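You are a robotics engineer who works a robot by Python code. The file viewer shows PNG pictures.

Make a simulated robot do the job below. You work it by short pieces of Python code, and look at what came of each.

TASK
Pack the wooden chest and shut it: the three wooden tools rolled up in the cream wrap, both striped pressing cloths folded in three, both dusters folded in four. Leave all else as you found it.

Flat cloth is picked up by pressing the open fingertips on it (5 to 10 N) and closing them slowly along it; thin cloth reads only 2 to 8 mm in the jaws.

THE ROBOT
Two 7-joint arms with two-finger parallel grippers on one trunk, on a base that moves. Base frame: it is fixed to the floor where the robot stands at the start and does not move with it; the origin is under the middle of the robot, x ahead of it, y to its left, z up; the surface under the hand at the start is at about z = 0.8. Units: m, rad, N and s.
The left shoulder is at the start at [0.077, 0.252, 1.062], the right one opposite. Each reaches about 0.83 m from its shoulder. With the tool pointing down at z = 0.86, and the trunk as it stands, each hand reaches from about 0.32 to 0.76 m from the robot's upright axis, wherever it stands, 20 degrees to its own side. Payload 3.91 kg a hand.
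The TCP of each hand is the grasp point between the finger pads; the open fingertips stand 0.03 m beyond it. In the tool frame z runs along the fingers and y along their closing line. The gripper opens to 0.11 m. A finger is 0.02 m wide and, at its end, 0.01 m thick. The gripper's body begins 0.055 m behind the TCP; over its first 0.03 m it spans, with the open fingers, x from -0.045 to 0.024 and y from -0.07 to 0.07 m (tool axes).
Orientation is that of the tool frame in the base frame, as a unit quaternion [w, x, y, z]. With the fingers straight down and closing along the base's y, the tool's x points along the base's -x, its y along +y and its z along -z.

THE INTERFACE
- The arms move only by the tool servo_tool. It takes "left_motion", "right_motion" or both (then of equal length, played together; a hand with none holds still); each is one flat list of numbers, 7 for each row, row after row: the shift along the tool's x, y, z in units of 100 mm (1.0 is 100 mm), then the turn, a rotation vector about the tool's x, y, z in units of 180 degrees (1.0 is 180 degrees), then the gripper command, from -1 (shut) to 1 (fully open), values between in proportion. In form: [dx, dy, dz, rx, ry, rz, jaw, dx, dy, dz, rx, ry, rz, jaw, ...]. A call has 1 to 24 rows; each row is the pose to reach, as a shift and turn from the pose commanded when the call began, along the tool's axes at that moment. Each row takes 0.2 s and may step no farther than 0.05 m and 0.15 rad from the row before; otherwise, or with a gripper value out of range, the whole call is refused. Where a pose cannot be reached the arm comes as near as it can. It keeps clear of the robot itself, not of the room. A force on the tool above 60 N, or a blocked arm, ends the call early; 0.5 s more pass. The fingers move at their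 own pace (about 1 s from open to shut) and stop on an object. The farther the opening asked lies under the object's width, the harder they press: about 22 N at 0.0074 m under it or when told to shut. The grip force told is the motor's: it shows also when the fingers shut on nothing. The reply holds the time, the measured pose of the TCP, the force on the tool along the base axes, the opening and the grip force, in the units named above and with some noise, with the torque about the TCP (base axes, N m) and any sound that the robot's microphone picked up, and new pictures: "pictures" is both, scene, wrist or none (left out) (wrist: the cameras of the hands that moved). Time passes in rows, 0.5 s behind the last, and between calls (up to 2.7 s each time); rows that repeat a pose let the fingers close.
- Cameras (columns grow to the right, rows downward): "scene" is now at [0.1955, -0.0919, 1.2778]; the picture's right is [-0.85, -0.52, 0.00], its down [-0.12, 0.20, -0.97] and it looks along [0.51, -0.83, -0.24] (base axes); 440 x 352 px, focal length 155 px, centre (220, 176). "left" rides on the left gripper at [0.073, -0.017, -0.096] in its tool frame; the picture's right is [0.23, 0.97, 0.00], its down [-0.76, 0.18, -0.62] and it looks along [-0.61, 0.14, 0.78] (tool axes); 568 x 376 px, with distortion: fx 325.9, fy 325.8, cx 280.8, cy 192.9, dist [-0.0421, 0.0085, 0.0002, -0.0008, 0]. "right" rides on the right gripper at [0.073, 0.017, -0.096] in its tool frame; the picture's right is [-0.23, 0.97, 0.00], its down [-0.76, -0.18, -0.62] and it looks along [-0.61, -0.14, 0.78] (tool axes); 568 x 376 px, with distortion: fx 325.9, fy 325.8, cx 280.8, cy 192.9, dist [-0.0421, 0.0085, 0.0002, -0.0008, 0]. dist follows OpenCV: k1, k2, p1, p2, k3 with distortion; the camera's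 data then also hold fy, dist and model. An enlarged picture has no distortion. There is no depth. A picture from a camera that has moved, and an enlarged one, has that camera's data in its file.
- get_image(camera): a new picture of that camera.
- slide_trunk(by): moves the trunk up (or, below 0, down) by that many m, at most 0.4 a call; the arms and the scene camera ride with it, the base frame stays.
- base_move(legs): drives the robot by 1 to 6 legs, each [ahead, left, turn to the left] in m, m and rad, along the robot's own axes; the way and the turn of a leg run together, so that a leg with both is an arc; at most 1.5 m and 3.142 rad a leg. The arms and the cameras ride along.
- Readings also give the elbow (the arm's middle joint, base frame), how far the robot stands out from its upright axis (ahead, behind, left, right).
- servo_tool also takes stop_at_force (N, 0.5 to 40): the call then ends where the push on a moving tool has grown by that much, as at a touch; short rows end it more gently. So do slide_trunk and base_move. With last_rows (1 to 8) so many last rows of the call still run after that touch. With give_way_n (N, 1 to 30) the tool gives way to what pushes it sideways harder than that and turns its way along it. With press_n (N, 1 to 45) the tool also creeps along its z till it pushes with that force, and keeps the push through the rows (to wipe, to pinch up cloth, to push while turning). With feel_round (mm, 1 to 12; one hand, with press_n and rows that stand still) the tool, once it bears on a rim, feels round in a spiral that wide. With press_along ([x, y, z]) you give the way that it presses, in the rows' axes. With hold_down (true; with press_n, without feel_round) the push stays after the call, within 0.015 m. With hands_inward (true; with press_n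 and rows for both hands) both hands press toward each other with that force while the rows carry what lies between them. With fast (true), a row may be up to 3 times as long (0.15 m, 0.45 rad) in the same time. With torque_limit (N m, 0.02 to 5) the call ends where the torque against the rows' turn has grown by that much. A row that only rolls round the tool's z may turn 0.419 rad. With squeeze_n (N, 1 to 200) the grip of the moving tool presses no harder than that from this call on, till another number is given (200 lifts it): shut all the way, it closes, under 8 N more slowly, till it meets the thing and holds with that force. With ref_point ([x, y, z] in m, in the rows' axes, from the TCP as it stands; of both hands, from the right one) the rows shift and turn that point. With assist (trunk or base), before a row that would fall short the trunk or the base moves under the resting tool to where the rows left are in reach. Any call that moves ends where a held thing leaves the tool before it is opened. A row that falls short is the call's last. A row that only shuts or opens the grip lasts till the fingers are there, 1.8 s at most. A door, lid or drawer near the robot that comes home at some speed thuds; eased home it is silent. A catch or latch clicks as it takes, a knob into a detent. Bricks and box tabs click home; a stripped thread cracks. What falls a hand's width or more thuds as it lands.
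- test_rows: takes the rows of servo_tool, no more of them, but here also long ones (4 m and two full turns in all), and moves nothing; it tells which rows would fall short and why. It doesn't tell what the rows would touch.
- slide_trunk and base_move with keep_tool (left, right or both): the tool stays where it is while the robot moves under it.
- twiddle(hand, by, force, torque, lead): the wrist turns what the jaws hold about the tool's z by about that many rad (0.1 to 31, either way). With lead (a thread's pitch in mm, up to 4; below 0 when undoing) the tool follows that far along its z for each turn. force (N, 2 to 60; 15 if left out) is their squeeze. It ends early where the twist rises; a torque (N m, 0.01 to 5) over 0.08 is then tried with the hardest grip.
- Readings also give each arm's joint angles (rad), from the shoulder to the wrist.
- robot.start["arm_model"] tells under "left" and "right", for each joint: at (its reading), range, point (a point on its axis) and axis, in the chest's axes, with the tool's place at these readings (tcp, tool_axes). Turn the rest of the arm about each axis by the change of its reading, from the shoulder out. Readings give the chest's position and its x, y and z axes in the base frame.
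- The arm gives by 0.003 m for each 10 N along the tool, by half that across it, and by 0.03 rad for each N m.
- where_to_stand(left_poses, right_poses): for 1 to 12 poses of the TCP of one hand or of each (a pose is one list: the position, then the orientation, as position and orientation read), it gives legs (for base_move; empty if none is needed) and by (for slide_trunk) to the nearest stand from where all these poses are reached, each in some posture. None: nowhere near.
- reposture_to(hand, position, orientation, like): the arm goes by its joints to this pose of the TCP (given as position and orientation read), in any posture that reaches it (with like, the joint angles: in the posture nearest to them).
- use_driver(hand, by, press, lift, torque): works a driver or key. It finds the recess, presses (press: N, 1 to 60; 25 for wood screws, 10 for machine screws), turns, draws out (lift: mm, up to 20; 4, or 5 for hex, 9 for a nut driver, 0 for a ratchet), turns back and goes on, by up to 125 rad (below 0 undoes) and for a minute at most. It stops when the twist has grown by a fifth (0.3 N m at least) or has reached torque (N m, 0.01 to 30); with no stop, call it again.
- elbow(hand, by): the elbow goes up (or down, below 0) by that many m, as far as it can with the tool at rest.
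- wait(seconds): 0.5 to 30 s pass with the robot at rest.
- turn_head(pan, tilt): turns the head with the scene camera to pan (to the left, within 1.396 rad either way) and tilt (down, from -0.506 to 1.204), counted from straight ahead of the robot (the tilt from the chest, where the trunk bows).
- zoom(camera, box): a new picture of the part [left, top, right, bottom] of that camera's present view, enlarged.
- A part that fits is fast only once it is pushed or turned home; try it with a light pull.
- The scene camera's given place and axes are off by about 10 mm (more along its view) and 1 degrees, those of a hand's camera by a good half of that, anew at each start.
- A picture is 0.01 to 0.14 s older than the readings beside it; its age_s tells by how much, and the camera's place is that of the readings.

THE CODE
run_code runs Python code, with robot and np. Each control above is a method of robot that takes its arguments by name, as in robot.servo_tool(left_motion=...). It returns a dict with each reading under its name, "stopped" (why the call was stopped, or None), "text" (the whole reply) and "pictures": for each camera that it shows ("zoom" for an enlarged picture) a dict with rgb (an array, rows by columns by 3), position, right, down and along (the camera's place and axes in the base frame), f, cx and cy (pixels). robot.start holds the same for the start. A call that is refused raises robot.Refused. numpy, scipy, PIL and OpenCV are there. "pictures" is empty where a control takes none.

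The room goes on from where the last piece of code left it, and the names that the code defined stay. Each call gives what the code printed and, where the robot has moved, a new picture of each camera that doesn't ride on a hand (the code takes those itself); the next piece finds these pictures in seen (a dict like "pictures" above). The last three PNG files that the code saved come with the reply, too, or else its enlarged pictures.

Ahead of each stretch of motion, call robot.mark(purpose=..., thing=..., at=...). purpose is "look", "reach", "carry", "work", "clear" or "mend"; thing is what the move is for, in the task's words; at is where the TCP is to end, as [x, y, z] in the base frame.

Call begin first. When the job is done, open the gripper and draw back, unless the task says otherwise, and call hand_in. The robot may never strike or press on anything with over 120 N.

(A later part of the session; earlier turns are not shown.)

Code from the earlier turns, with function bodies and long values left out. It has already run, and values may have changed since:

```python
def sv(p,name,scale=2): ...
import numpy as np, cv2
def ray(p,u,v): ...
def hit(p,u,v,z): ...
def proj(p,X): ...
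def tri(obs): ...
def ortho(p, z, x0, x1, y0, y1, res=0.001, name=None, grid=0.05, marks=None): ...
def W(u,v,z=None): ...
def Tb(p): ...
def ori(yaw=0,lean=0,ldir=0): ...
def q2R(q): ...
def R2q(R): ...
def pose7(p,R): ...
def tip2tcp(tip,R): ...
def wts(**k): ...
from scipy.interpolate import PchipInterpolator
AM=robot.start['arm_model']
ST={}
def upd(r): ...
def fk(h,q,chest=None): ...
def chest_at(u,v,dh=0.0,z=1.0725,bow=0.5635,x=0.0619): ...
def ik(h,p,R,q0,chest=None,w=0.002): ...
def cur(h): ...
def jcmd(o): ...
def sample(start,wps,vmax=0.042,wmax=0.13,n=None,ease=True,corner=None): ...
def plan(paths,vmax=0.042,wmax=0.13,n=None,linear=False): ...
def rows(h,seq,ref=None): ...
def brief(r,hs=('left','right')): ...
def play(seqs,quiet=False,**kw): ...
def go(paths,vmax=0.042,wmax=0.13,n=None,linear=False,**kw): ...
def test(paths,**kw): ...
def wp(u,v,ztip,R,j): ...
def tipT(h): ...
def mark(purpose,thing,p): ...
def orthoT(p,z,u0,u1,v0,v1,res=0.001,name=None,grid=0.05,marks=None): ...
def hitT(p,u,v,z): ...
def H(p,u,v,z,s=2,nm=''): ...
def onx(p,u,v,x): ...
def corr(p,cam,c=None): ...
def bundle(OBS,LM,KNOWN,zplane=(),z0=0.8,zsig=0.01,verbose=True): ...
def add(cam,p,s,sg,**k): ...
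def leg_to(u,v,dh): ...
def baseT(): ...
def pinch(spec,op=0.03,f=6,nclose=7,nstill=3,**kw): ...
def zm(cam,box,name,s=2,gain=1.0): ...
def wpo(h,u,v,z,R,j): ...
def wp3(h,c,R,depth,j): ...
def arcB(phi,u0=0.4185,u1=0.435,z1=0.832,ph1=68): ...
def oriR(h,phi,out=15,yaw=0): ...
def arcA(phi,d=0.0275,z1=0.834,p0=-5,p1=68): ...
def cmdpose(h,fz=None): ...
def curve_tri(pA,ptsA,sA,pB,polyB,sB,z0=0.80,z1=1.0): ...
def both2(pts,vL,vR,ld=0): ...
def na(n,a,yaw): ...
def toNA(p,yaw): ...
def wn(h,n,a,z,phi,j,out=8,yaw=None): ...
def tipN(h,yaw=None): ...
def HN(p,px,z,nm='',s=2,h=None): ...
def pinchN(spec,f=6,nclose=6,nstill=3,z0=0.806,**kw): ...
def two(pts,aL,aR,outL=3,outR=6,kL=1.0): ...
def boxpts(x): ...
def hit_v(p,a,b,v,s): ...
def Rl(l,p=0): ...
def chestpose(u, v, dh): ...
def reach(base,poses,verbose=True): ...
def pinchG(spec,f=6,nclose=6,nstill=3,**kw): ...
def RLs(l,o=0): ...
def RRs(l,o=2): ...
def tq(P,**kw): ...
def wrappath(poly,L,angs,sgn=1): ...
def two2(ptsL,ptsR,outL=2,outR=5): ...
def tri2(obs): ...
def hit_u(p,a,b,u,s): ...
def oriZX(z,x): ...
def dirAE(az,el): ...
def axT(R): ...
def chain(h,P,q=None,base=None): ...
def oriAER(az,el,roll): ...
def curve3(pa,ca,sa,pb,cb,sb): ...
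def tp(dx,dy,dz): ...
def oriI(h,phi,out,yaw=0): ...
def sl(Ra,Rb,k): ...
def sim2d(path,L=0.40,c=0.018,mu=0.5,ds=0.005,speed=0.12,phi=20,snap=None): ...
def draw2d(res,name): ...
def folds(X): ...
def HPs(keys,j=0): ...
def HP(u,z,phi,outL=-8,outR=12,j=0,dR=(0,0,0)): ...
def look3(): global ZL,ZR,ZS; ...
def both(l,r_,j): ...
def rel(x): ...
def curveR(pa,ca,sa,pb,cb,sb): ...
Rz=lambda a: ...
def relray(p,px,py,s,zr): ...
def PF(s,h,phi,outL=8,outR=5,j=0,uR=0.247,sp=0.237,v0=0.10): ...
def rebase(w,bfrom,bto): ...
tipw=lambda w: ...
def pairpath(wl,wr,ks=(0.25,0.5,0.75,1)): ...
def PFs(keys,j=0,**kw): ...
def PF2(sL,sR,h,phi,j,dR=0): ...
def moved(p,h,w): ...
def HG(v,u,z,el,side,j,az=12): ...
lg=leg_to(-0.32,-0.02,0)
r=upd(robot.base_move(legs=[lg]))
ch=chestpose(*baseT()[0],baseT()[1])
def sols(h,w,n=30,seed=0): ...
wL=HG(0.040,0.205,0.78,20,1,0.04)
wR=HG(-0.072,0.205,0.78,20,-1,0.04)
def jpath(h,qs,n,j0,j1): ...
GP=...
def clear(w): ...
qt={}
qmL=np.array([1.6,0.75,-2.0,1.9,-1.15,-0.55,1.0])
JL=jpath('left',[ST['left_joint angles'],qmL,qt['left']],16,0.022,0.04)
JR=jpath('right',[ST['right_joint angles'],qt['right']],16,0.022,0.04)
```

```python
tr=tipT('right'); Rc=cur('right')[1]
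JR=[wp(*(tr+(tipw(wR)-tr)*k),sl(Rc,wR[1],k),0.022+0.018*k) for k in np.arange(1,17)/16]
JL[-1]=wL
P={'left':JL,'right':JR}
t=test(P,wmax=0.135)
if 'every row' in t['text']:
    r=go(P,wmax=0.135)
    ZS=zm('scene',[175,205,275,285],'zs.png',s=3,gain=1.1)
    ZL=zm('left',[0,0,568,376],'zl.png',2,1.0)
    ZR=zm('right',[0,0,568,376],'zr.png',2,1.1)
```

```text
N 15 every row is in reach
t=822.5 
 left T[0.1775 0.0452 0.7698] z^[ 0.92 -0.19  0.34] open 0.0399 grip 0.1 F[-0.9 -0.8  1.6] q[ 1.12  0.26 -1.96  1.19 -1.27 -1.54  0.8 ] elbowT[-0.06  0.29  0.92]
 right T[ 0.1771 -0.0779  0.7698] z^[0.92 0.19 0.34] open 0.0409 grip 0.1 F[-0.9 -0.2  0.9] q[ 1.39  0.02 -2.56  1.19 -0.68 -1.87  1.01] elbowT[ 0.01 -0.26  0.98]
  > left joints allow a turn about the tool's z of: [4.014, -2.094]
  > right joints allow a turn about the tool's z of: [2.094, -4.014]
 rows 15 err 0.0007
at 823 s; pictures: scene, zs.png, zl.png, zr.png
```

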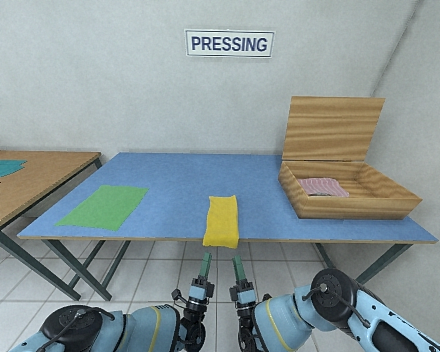

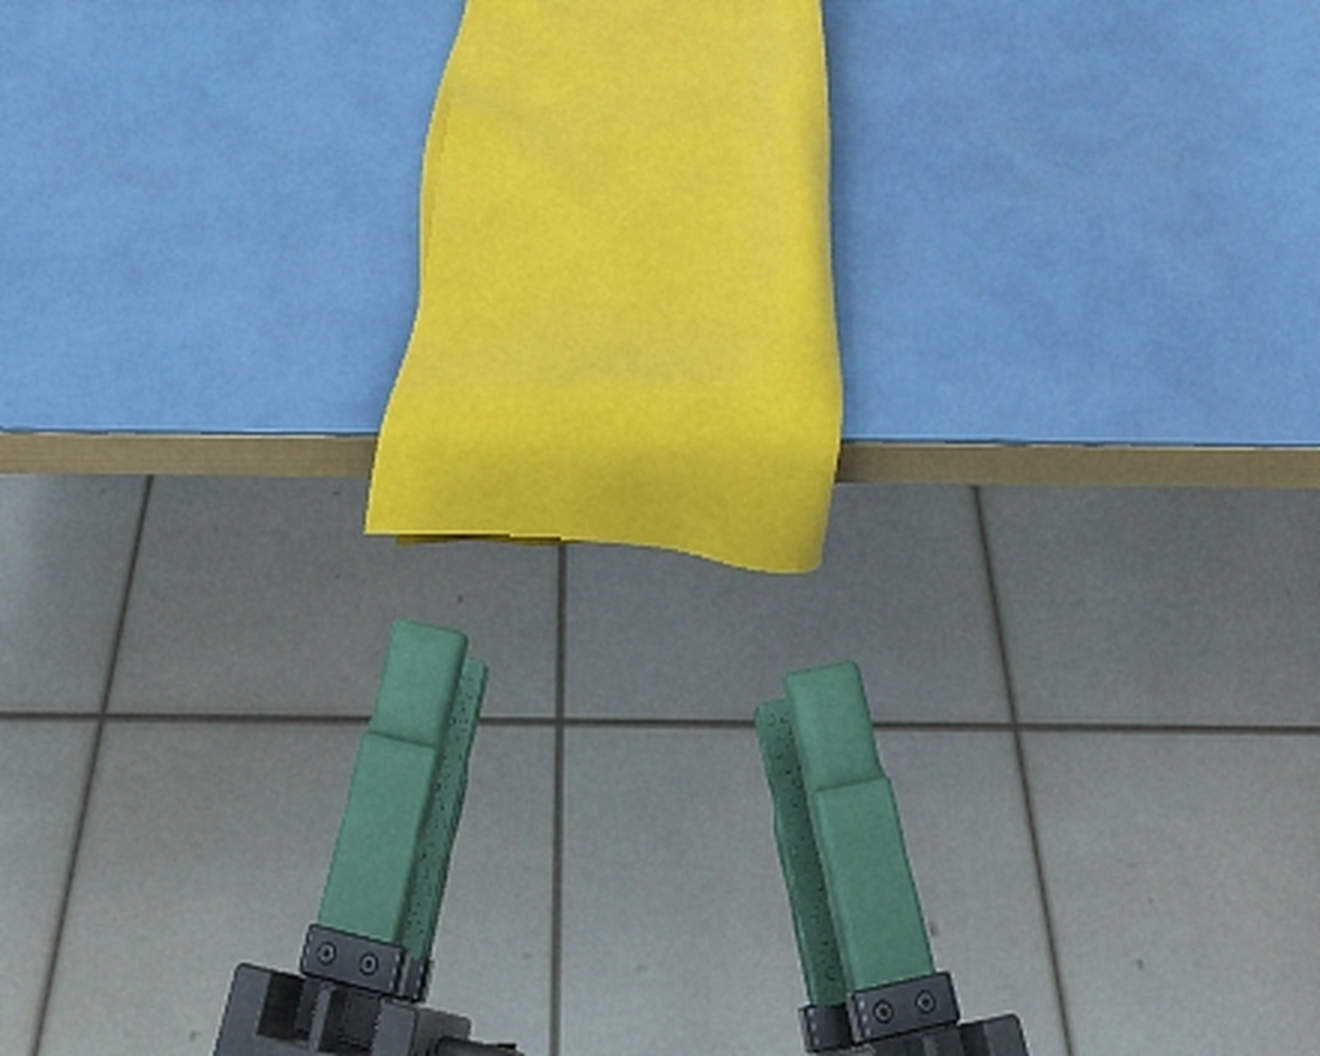

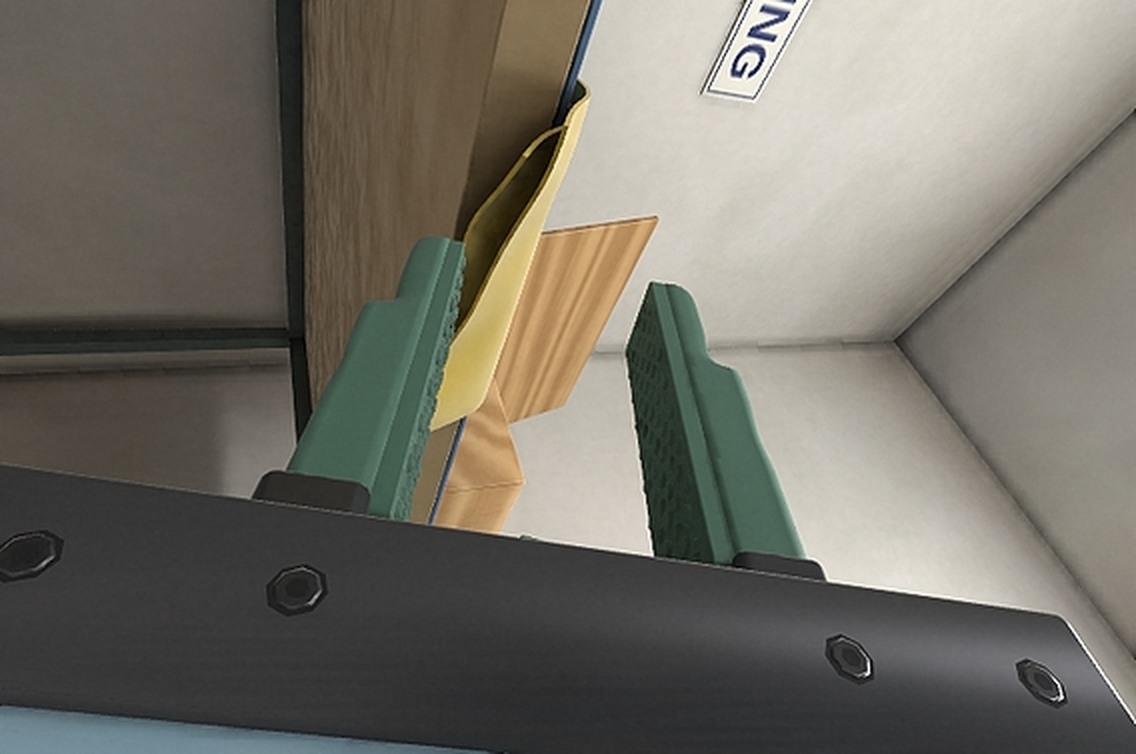

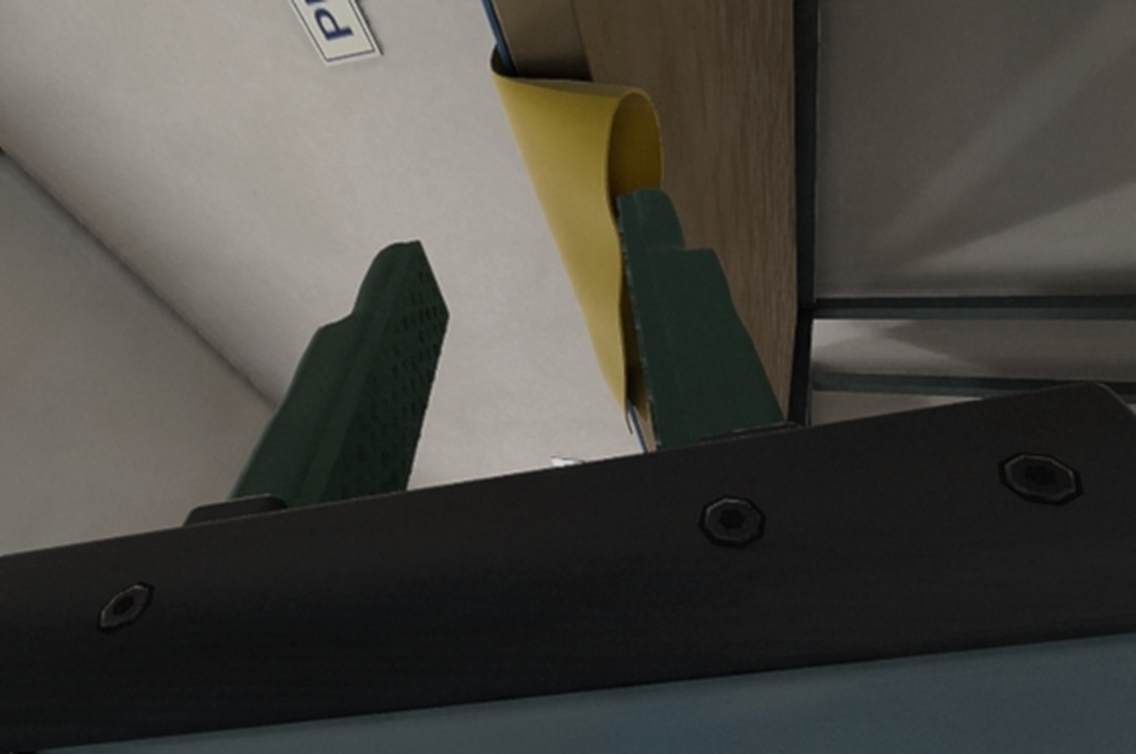

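```python
ZL2=zm('left',[200,20,340,160],'zl.png',2,1.1)
ZR2=zm('right',[200,10,360,140],'zr.png',2,1.6)
```

```text
at 823 s; pictures: zl.png, zr.png
```

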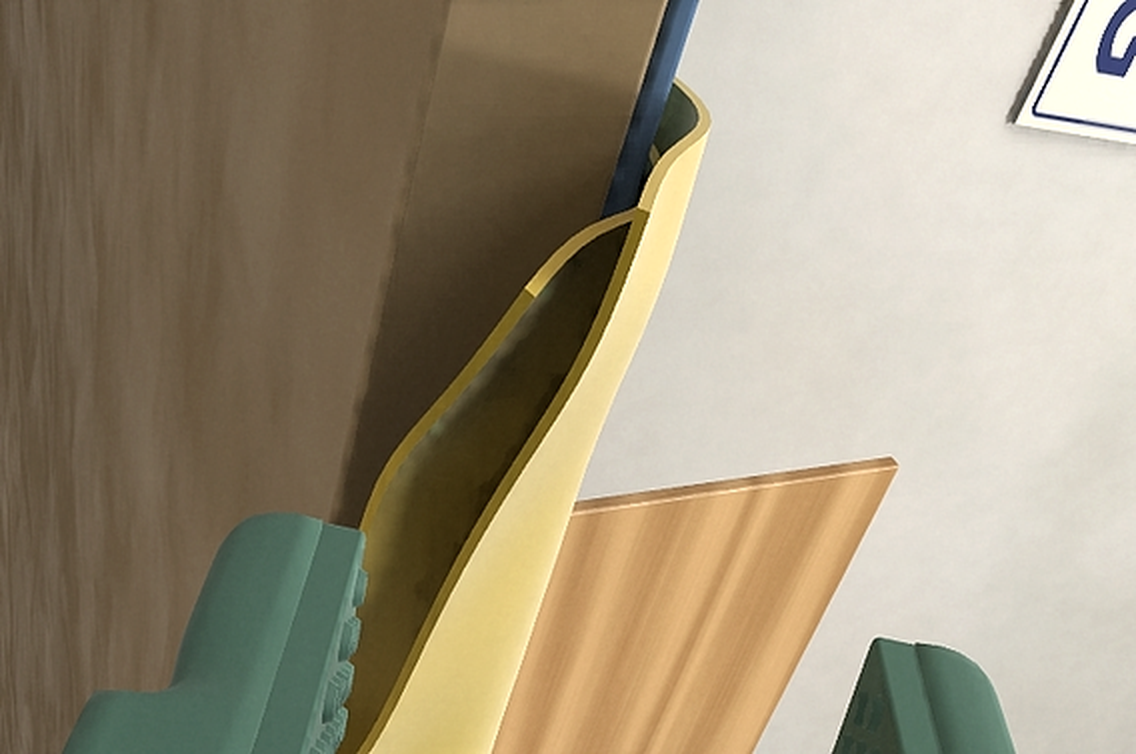

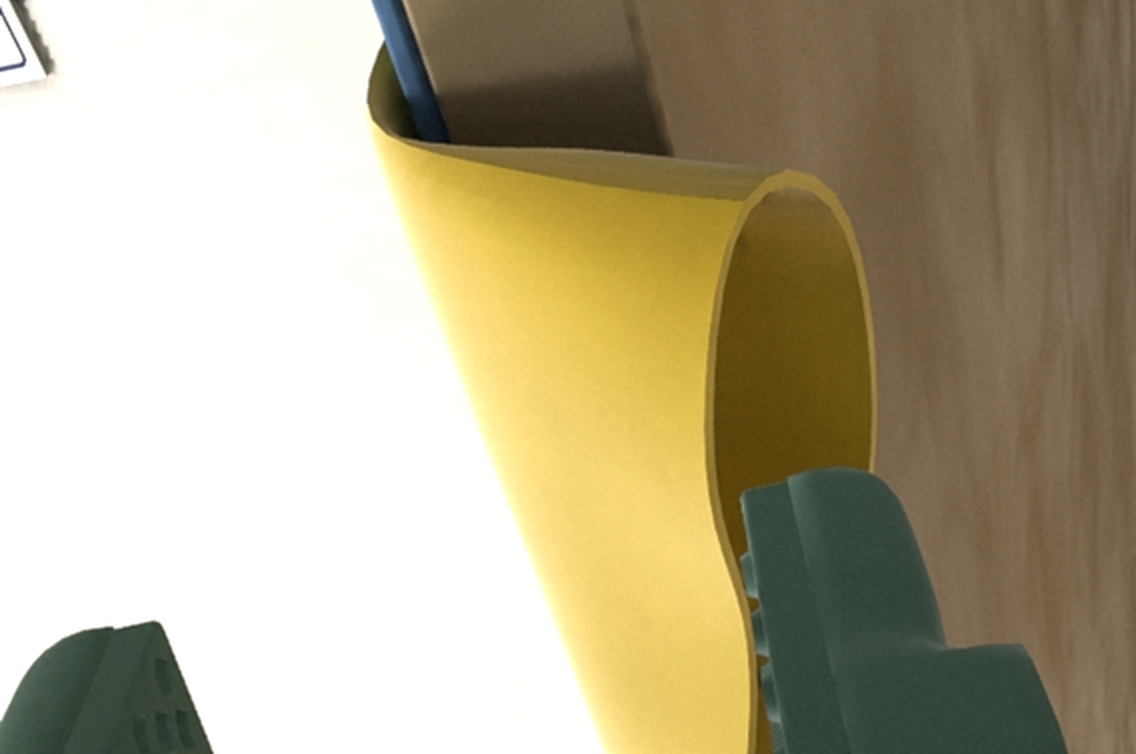

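```python
print('left tips',tipT('left'),'right',tipT('right'))
def padpt(h,x,y): 
    p,R=cur(h); return Tb(p+R.apply([x,y,0.03])).round(4)
for nm,o in [('top c',[(ZS,365,533,3),(ZL2,643,208,2)]),('bot c',[(ZS,397,544,3),(ZL2,530,291,2)]),('L up tip outer corner',[(ZS,393,622,3),(ZL2,945,645,2)]),('edge at cloth',[(ZS,379,436,3),(ZL2,668,100,2)]),
             ('fold c',[(ZS,821,567,3),(ZR2,790,175,2)]),('R up tip outer corner',[(ZS,857,662,3),(ZR2,85,632,2)]),('edge at fold',[(ZS,840,441,3),(ZR2,400,75,2)]),('slab low at fold',[(ZS,836,482,3),(ZR2,668,150,2)])]:
    print(nm,*tri2(o))
print(padpt('left',0.01,0.027),padpt('left',0.01,-0.027),padpt('right',0.01,0.027),padpt('right',0.01,-0.027))
for v in (-0.088,-0.08,-0.07,-0.06): print(v,'fold',hit_v(ZR2,790,175,v,2),'top edge',hit_v(ZR2,708,400,v,2),'bot edge',hit_v(ZR2,876,400,v,2))
print(Tb(np.array(ZR2['position'])),Tb(np.array(ZL2['position'])))
for px in [(375,0),(420,140)]: print('R table top edge',hit_u(ZR2,px[0],px[1],0.26,2))
for px in [(628,0),(672,155)]: print('R slab low edge',hit_u(ZR2,px[0],px[1],0.26,2))
for px in [(697,0),(640,180)]: print('L table top edge',hit_u(ZL2,px[0],px[1],0.26,2))
```

```text
left tips [0.20507374 0.0394622  0.78011352] right [ 0.20468404 -0.07204282  0.77999085]
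top c [0.2355 0.0636 0.7847] [0.0008, 0.0008]
bot c [0.2366 0.0543 0.7774] [0.0007, 0.0007]
L up tip outer corner [0.1976 0.0504 0.8042] [0.0006, 0.0006]
edge at cloth [0.2602 0.0614 0.7958] [0.0006, 0.0006]
fold c [ 0.2448 -0.0804  0.7625] [0.0059, 0.0059]
R up tip outer corner [ 0.1941 -0.0827  0.8014] [0.005, 0.005]
edge at fold [ 0.2622 -0.085   0.8003] [0.0062, 0.0062]
slab low at fold [ 0.2607 -0.0808  0.7785] [0.0013, 0.0013]
[0.198  0.0511 0.8055] [0.2162 0.0474 0.7548] [ 0.2157 -0.0799  0.7546] [ 0.1978 -0.0838  0.8054]
-0.088 fold [ 0.2422 -0.088   0.7628] top edge [ 0.2147 -0.088   0.7623] bot edge [ 0.213  -0.088   0.7508]
-0.08 fold [ 0.2578 -0.08    0.7679] top edge [ 0.2271 -0.08    0.7673] bot edge [ 0.2251 -0.08    0.7545]
-0.07 fold [ 0.2774 -0.07    0.7743] top edge [ 0.2425 -0.07    0.7737] bot edge [ 0.2402 -0.07    0.7591]
-0.06 fold [ 0.297  -0.06    0.7807] top edge [ 0.2579 -0.06    0.78  ] bot edge [ 0.2554 -0.06    0.7637]
[ 0.11364125 -0.15359956  0.72081305] [0.10969485 0.13247784 0.72374011]
R table top edge [ 0.26   -0.0985  0.7999]
R table top edge [ 0.26   -0.0867  0.8004]
R slab low edge [ 0.26   -0.0948  0.7786]
R slab low edge [ 0.26   -0.0821  0.7782]
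L table top edge [0.26   0.0715 0.7956]
L table top edge [0.26   0.054  0.7955]
at 823 s; pictures: none, as the robot has not moved
```

```python
def tie(ps,px,py,s,Pt):
    o,d=ray(ps,px/s,py/s); d=d/np.linalg.norm(d); Pw=W(*Pt); dl=Pw-(o+d*((Pw-o)@d)); q=dict(ps); q['position']=np.array(ps['position'])+dl; print('delta',Tb(dl).round(4)); return q
def plane(p,a,b,s):
    o,d1=ray(p,a[0]/s,a[1]/s); _,d2=ray(p,b[0]/s,b[1]/s); n=np.cross(d1,d2); n/=np.linalg.norm(n); return Tb(n),Tb(n)@Tb(o)
def line_at_v(pl1,pl2,v): return np.linalg.solve(np.array([pl1[0],pl2[0],[0,1,0]]),[pl1[1],pl2[1],v]).round(4)
SR=tie(ZS,857,662,3,padpt('right',0.01,-0.0275)); SL=tie(ZS,393,622,3,padpt('left',0.01,0.027))
eS=((100,431),(1200,443))
print('R edge',line_at_v(plane(SR,*eS,3),plane(ZR2,(373,0),(420,140),2),-0.08))
print('L edge',line_at_v(plane(SL,*eS,3),plane(ZL2,(699,0),(640,180),2),0.05))
print('fold c',*tri2([(SR,821,567,3),(ZR2,790,175,2)]))
curve3(SR,[(800,573),(765,571),(730,563),(690,551)],3,ZR2,[(790,175),(745,205),(718,290),(708,400),(715,510),(740,590),(752,680)],2)
print('top c',*tri2([(SL,365,533,3),(ZL2,643,208,2)]),'bot c',*tri2([(SL,397,544,3),(ZL2,530,291,2)]))
curve3(SL,[(430,543),(470,542),(520,542)],3,ZL2,[(530,291),(480,358),(440,408),(400,450),(372,500),(360,540)],2)
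curve3(SL,[(400,534),(440,534),(480,534)],3,ZL2,[(643,208),(615,295),(580,370),(530,455),(480,525),(430,620)],2)
```

```text
delta [ 0.0064 -0.0056  0.0043]
delta [0.0011 0.0013 0.0007]
R edge [ 0.2668 -0.08    0.8042]
L edge [0.262  0.05   0.7964]
fold c [ 0.25   -0.0823  0.765 ] [0.0016, 0.0016]
   (array([ 0.2425, -0.0734,  0.7725]), [0.0, 0.0])
   (array([ 0.2416, -0.0627,  0.7748]), [0.0001, 0.0001])
   (array([ 0.2432, -0.0521,  0.7758]), [0.0, 0.0])
   (array([ 0.2455, -0.04  ,  0.7777]), [0.0, 0.0])
top c [0.2363 0.0641 0.7852] [0.0001, 0.0001] bot c [0.2374 0.0548 0.7779] [0.0002, 0.0002]
   (array([0.2396, 0.0454, 0.7755]), [0.0, 0.0])
   (array([0.2426, 0.0336, 0.7717]), [0.0, 0.0])
   (array([0.2447, 0.0193, 0.7701]), [0.001, 0.001])
   (array([0.2364, 0.0537, 0.785 ]), [0.0, 0.0])
   (array([0.2377, 0.042 , 0.7835]), [0.0, 0.0])
   (array([0.2395, 0.0302, 0.7812]), [0.0, 0.0])
at 823 s; pictures: none, as the robot has not moved
```

```python
def LP(side,v,u,z,o,el=20): return HG(v,u-o/2*np.sin(np.radians(el)),z+o/2*np.cos(np.radians(el)),el,side,o)
vl,vr=0.040,-0.068
SLq=[(0.232,0.759,0.042),(0.256,0.769,0.042),(0.254,0.778,0.038),(0.247,0.787,0.034),(0.254,0.793,0.029)]
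SRq=[(0.232,0.745,0.052),(0.261,0.756,0.052),(0.256,0.768,0.046),(0.247,0.785,0.037),(0.258,0.798,0.031)]
P={'left':[LP(1,vl,*s) for s in SLq],'right':[LP(-1,vr,*s) for s in SRq]}
t=test(P,vmax=0.01)
if 'every row' in t['text']:
    mark('reach','yellow duster',P['left'][-1][0])
    r=go(P,vmax=0.009)
    ZS=zm('scene',[175,205,275,285],'zs.png',s=3,gain=1.1)
    ZL=zm('left',[170,30,390,220],'zl.png',2,1.1)
    ZR=zm('right',[160,10,380,200],'zr.png',2,1.5)
```

```text
N 10 every row is in reach
t=825.5 
 left T[0.2216 0.0468 0.7968] z^[ 0.92 -0.2   0.34] open 0.0293 grip 0.1 F[-0.6 -0.6  1.3] q[ 1.2   0.27 -1.92  1.19 -1.23 -1.45  0.82] elbowT[-0.04  0.29  0.94]
 right T[ 0.2251 -0.0736  0.8026] z^[0.92 0.19 0.34] open 0.0310 grip 0.1 F[-1.2 -0.1  0.4] q[ 1.34  0.18 -2.19  1.2  -0.97 -1.61  0.86] elbowT[ 0.   -0.31  0.97]
  > left joints allow a turn about the tool's z of: [4.014, -2.094]
  > right joints allow a turn about the tool's z of: [2.269, -4.014]
 rows 11 err 0.0010
at 826 s; pictures: scene, zs.png, zl.png, zr.png
```

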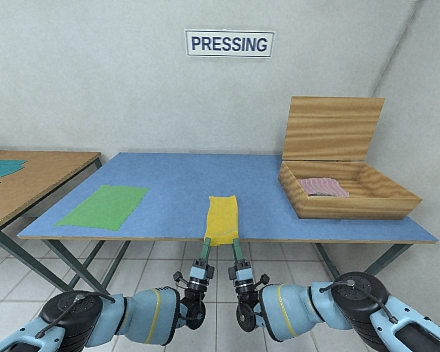

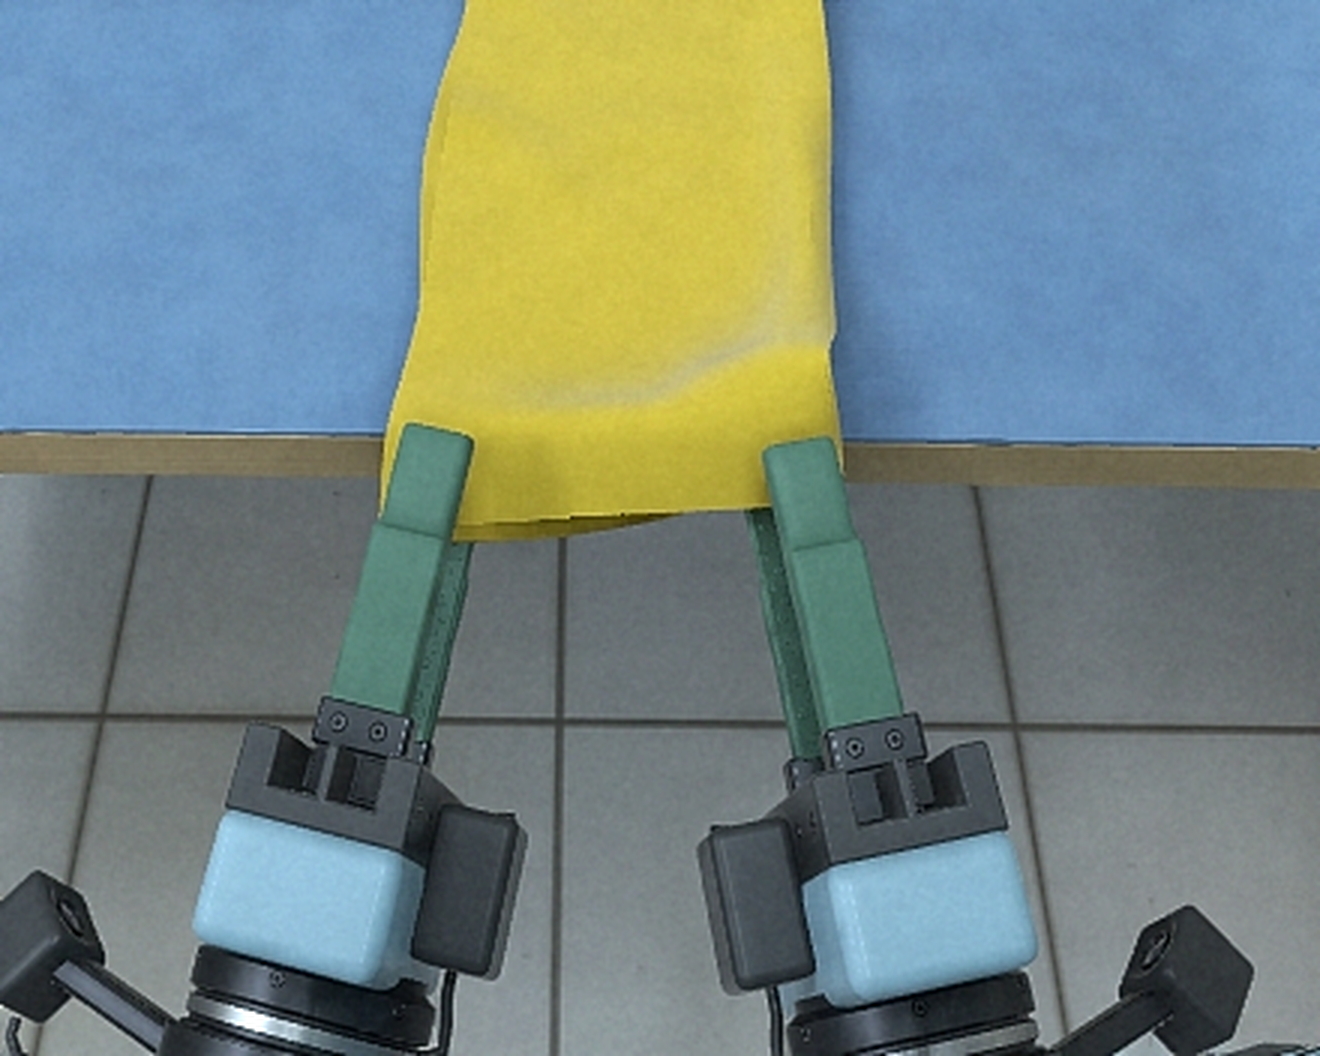

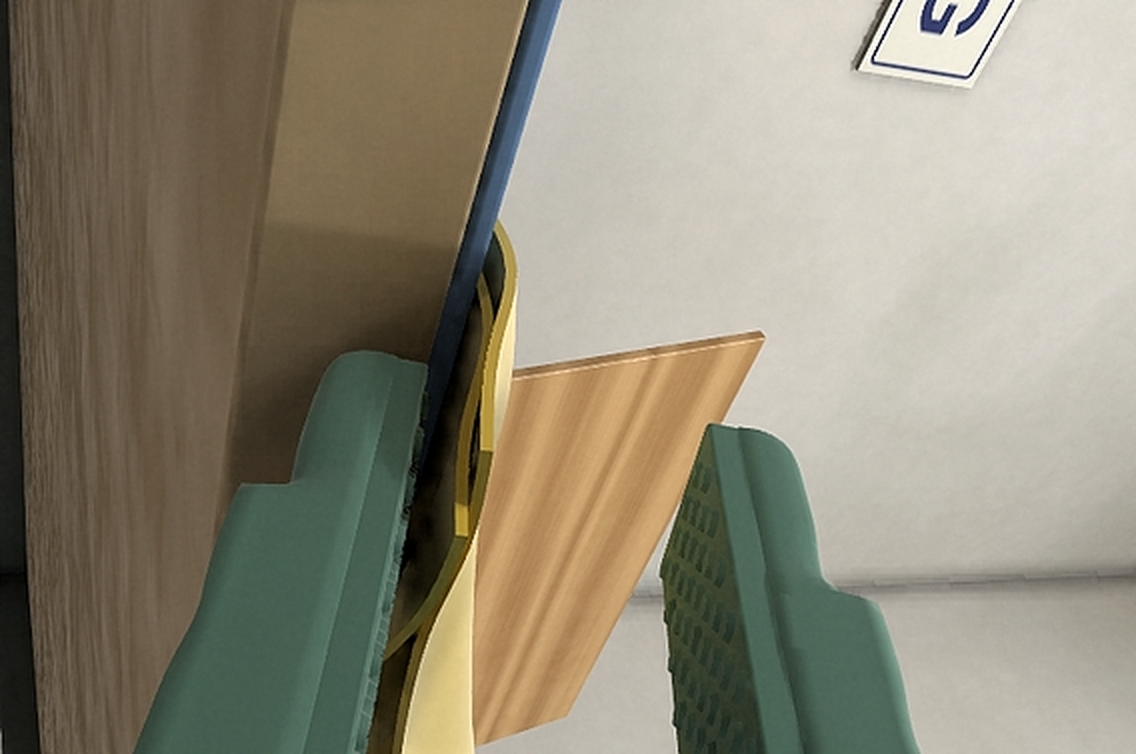

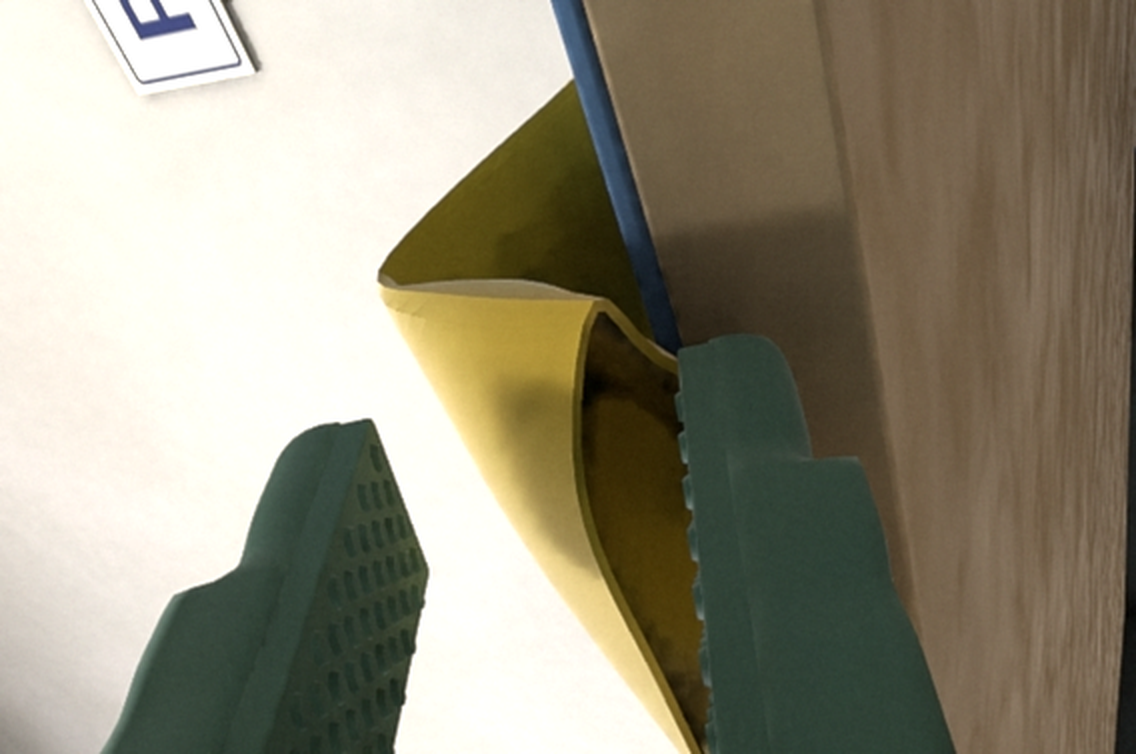

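```python
tr=tipT('right')
P={'left':[HG(vl,0.252,0.803,20,1,0.014),HG(vl,0.253,0.800,20,1,0)],'right':[HG(vr,tr[0]-0.008,tr[2],20,-1,0.033),HG(vr,tr[0]-0.016,tr[2]-0.003,20,-1,0.036)]}
r=go(P,n=5,quiet=True)
r=play({'left':[HG(vl,0.253,0.800,20,1,0),HG(vl,0.250,0.808,18,1,0),HG(vl,0.243,0.818,14,1,0),HG(vl,0.238,0.826,10,1,0)],
        'right':[HG(vr,tr[0]-0.018,tr[2]-0.003,20,-1,0.036),HG(vr,tr[0]-0.023,tr[2]-0.002,20,-1,0.036),HG(vr,tr[0]-0.028,tr[2]+0.001,20,-1,0.036),HG(vr,tr[0]-0.032,tr[2]+0.003,20,-1,0.036)]})
ZS=zm('scene',[175,205,275,285],'zs.png',s=3,gain=1.1)
ZL=zm('left',[170,30,390,220],'zl.png',2,1.1)
ZR=zm('right',[160,10,380,200],'zr.png',2,1.5)
```

```text
t=828.2 
 left T[0.2092 0.0459 0.8203] z^[ 0.96 -0.2   0.17] open 0.0029 grip 21.1 F[-0.8 -0.4  1.8] q[ 1.25  0.39 -1.89  1.51 -1.07 -1.37  0.6 ] elbowT[-0.03  0.33  0.96]
 right T[ 0.1929 -0.0735  0.8055] z^[0.92 0.2  0.34] open 0.0359 grip 0.1 F[-1.4  0.2  0.3] q[ 1.27  0.25 -2.09  1.32 -1.1  -1.61  0.75] elbowT[-0.02 -0.33  0.96]
  > left joints allow a turn about the tool's z of: [3.84, -2.443]
  > right joints allow a turn about the tool's z of: [2.269, -3.84]
 rows 4 err 0.0005
at 828 s; pictures: scene, zs.png, zl.png, zr.png
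```

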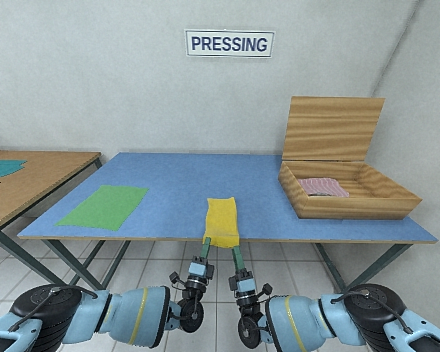

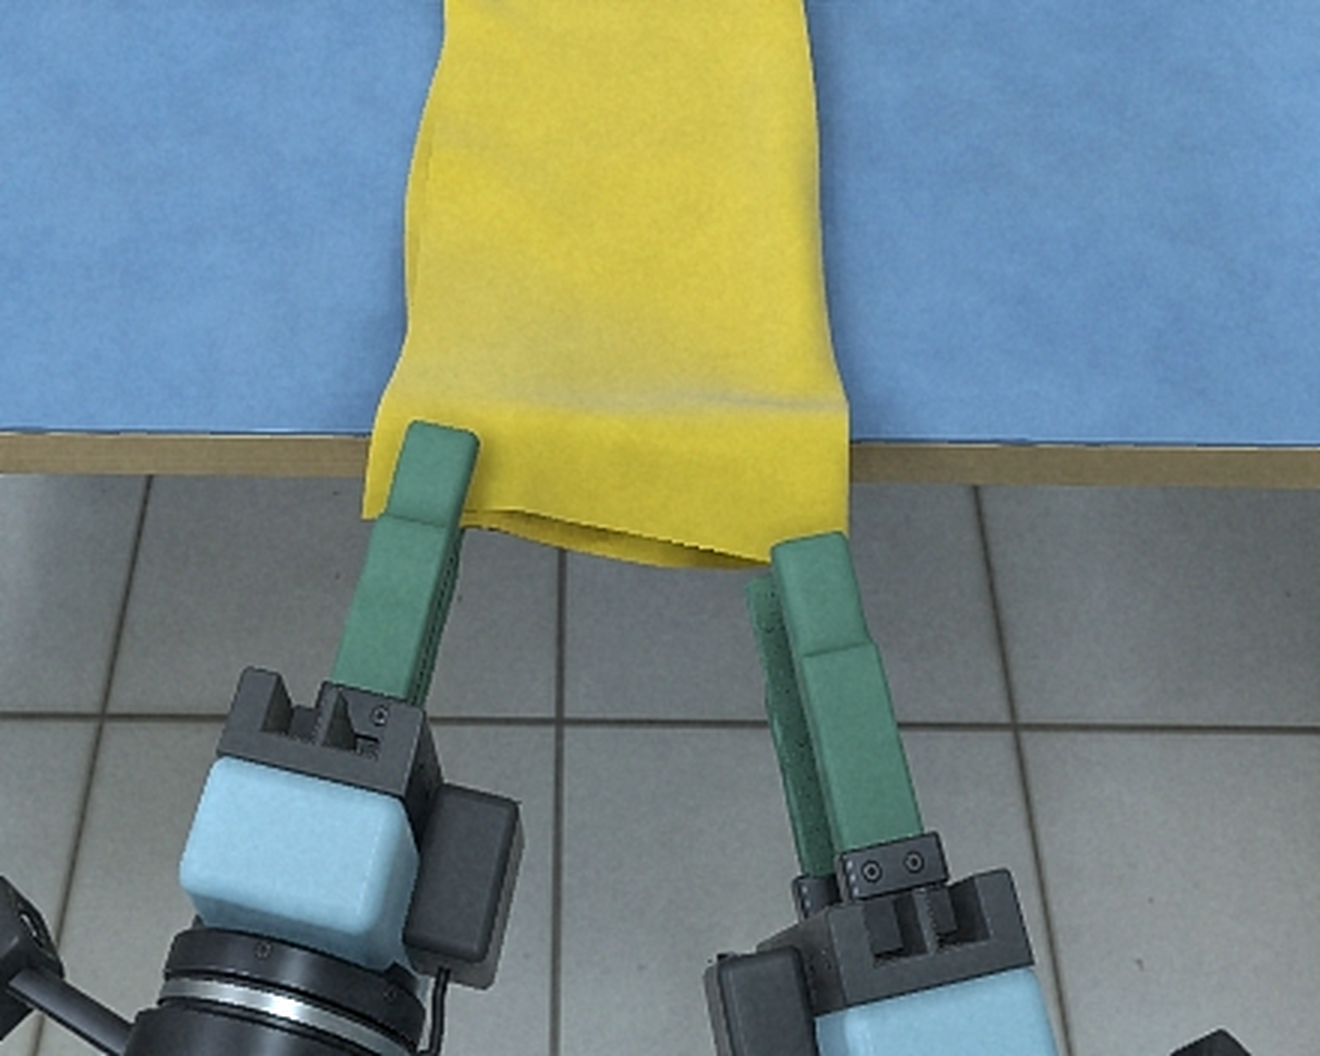

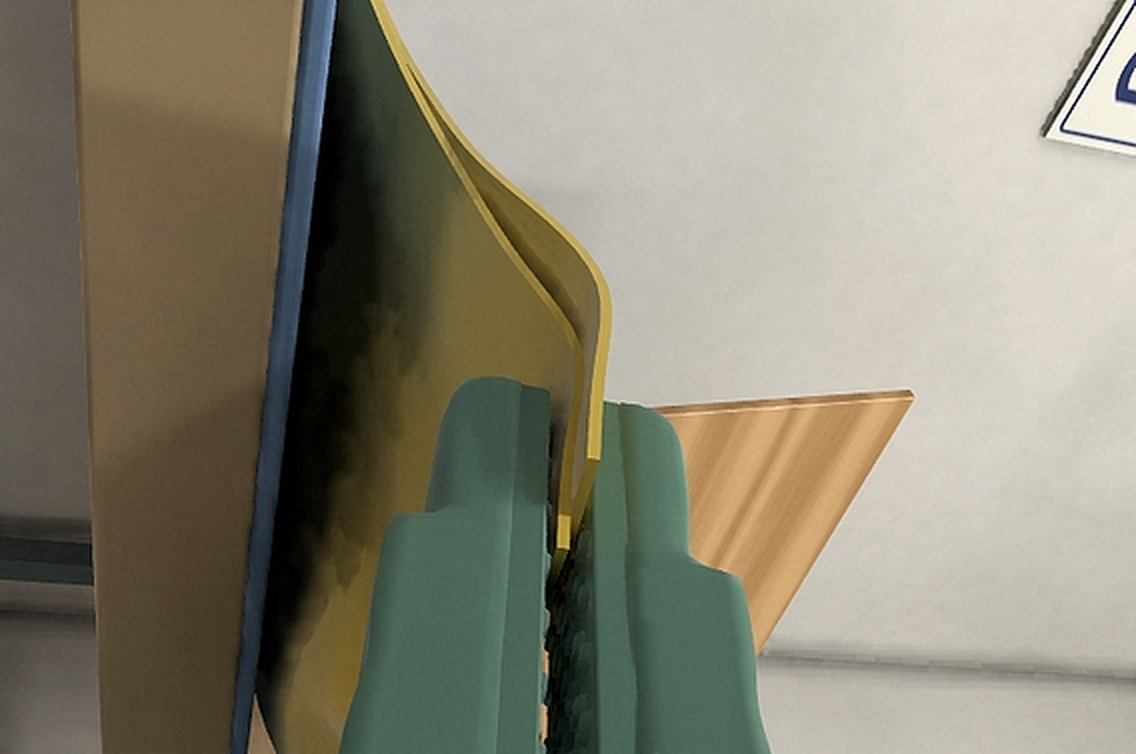

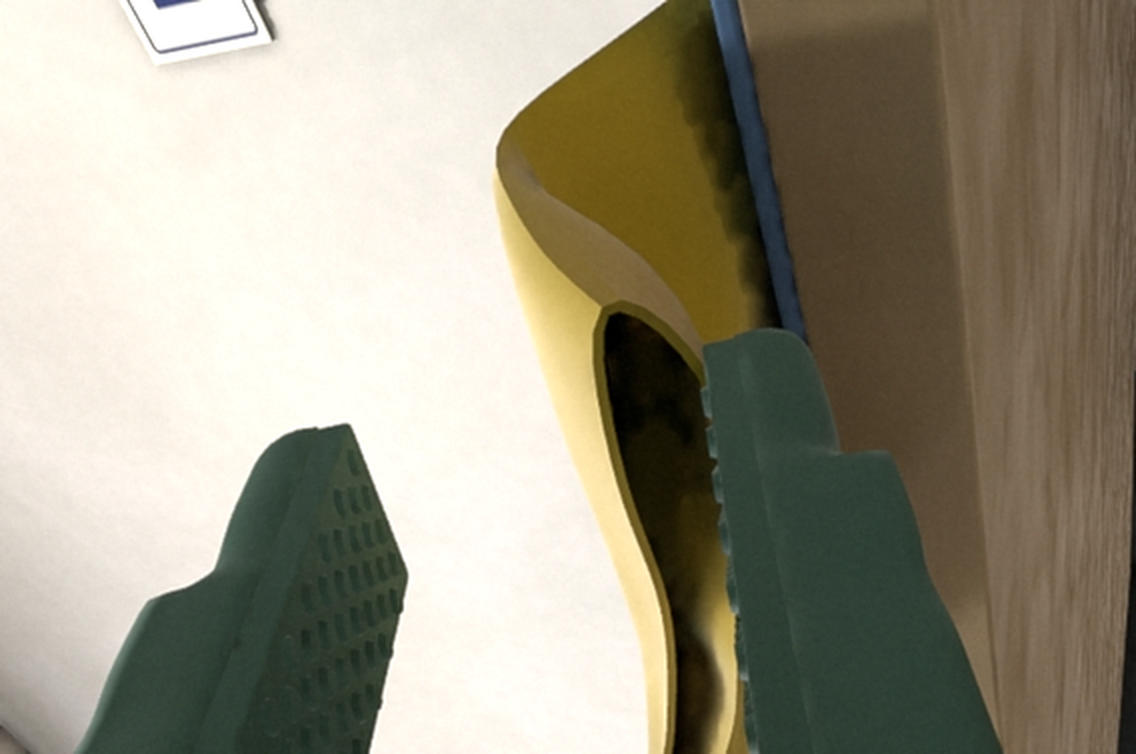

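```python
P={'right':[LP(-1,vr,0.226,0.787,0.045),LP(-1,vr-0.001,0.240,0.791,0.046),LP(-1,vr-0.001,0.254,0.797,0.046)]}
r=go(P,vmax=0.01)
ZS=zm('scene',[175,205,275,285],'zs.png',s=3,gain=1.1)
ZR=zm('right',[160,10,380,200],'zr.png',2,1.5)
```

```text
t=829.4 
 right T[ 0.2188 -0.075   0.8094] z^[0.92 0.2  0.35] open 0.0456 grip 0.0 F[-0.9  0.3  0.4] q[ 1.28  0.24 -2.06  1.25 -1.09 -1.56  0.8 ] elbowT[-0.01 -0.32  0.96]
  > right joints allow a turn about the tool's z of: [2.269, -4.014]
 rows 4 err 0.0011
at 830 s; pictures: scene, zs.png, zr.png
```

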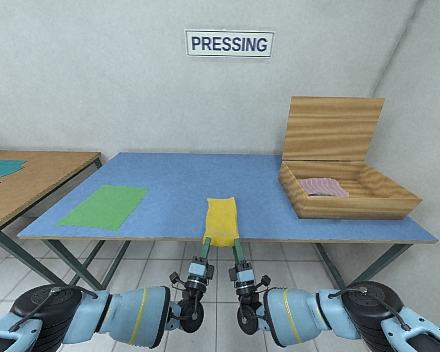

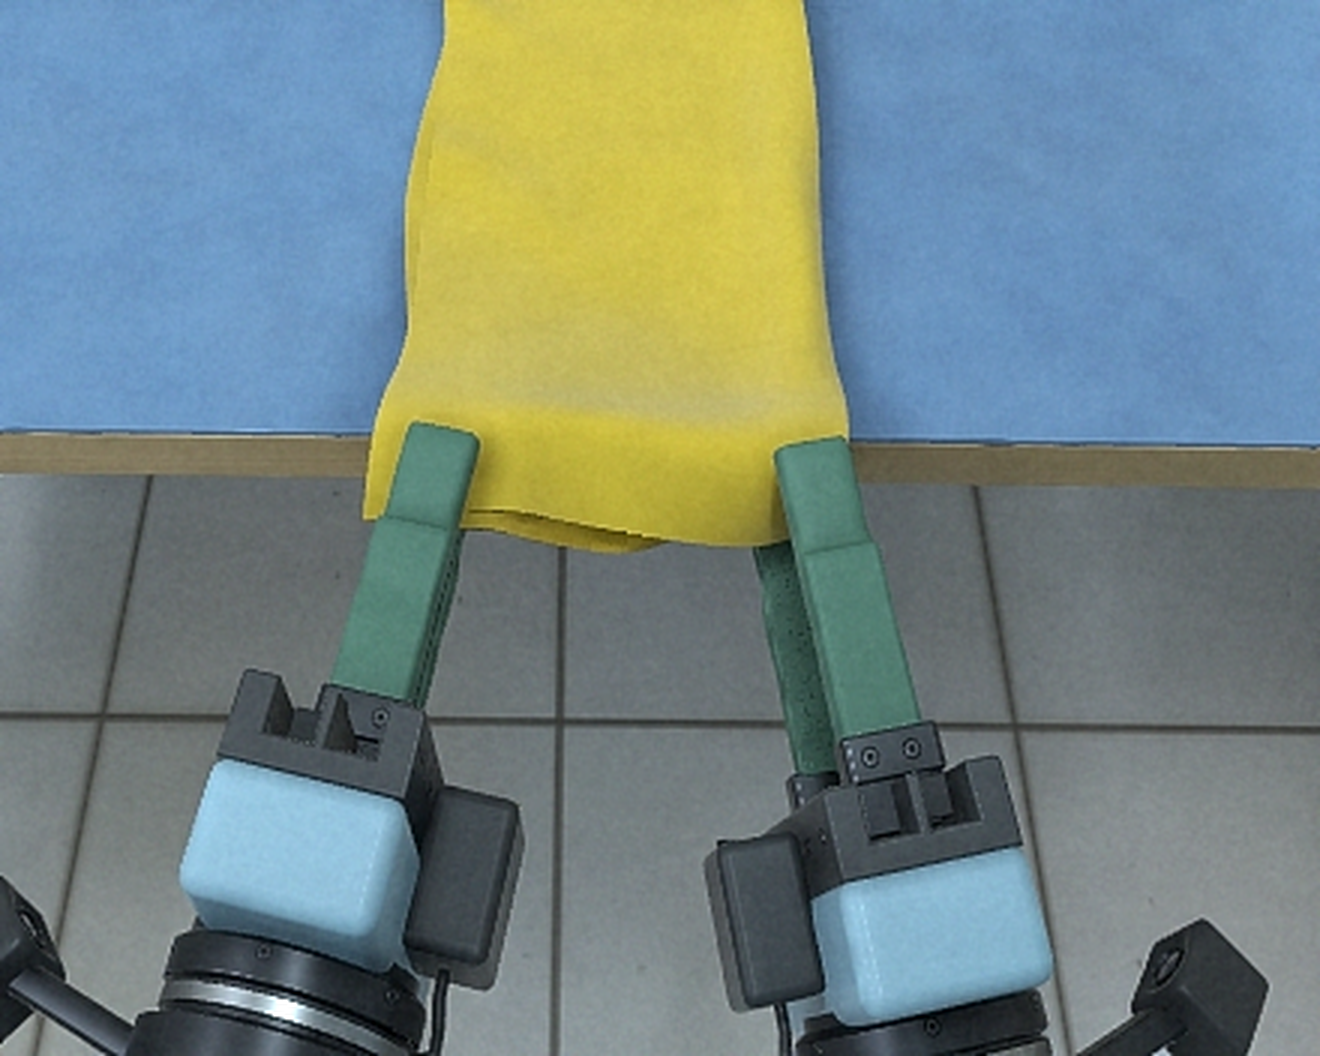

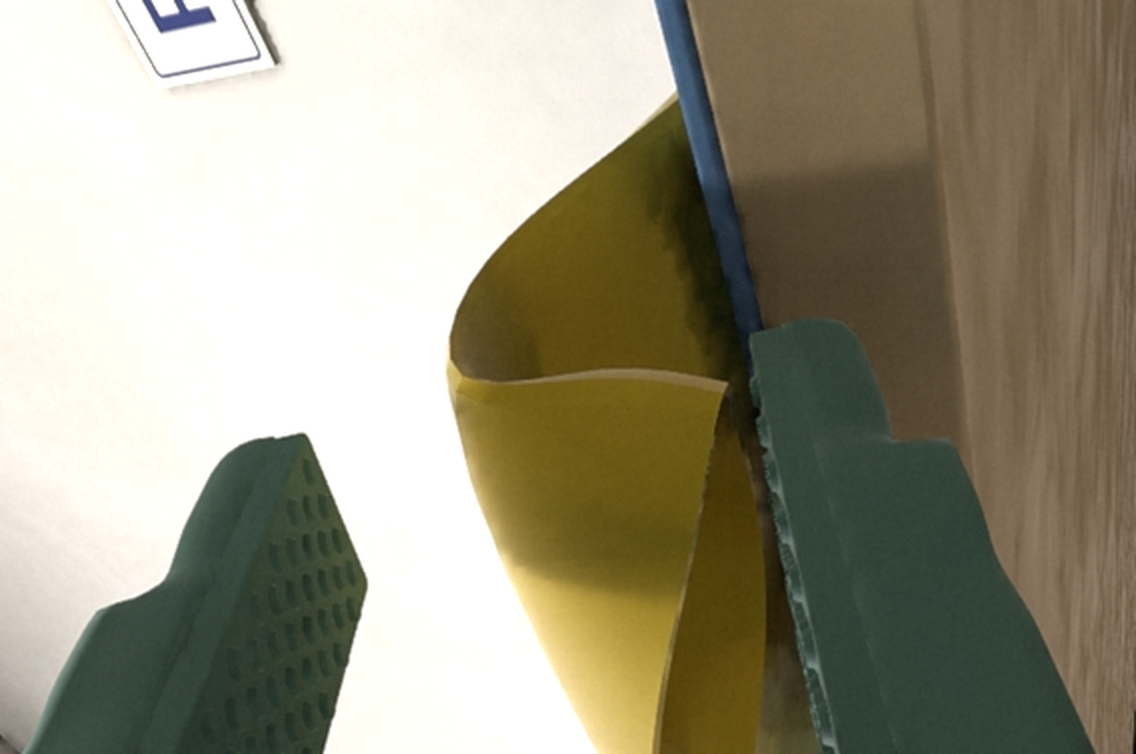

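```python
P={'left':[HG(vl,0.231,0.834,8,1,0),HG(vl,0.222,0.843,5,1,0)],'right':[LP(-1,vr-0.001,0.255,0.795,0.05),LP(-1,vr-0.001,0.258,0.799,0.054)]}
r=go(P,vmax=0.006)
ZS=zm('scene',[175,205,275,285],'zs.png',s=3,gain=1.1)
ZR=zm('right',[160,10,380,230],'zr.png',2,1.5)
```

```text
t=831.4 
 left T[0.1931 0.0469 0.8406] z^[ 0.97 -0.21  0.09] open 0.0029 grip 21.3 F[-0.9 -0.5  1.8] q[ 1.29  0.46 -1.89  1.69 -0.96 -1.37  0.48] elbowT[-0.03  0.35  0.98]
 right T[ 0.2216 -0.0753  0.814 ] z^[0.92 0.2  0.34] open 0.0566 grip 0.0 F[-1.3  0.2  0.4] q[ 1.3   0.25 -2.05  1.27 -1.08 -1.55  0.78] elbowT[-0.01 -0.33  0.96]
  > left joints allow a turn about the tool's z of: [3.84, -2.793]
  > right joints allow a turn about the tool's z of: [2.269, -4.014]
 rows 5 err 0.0008
at 832 s; pictures: scene, zs.png, zr.png
```

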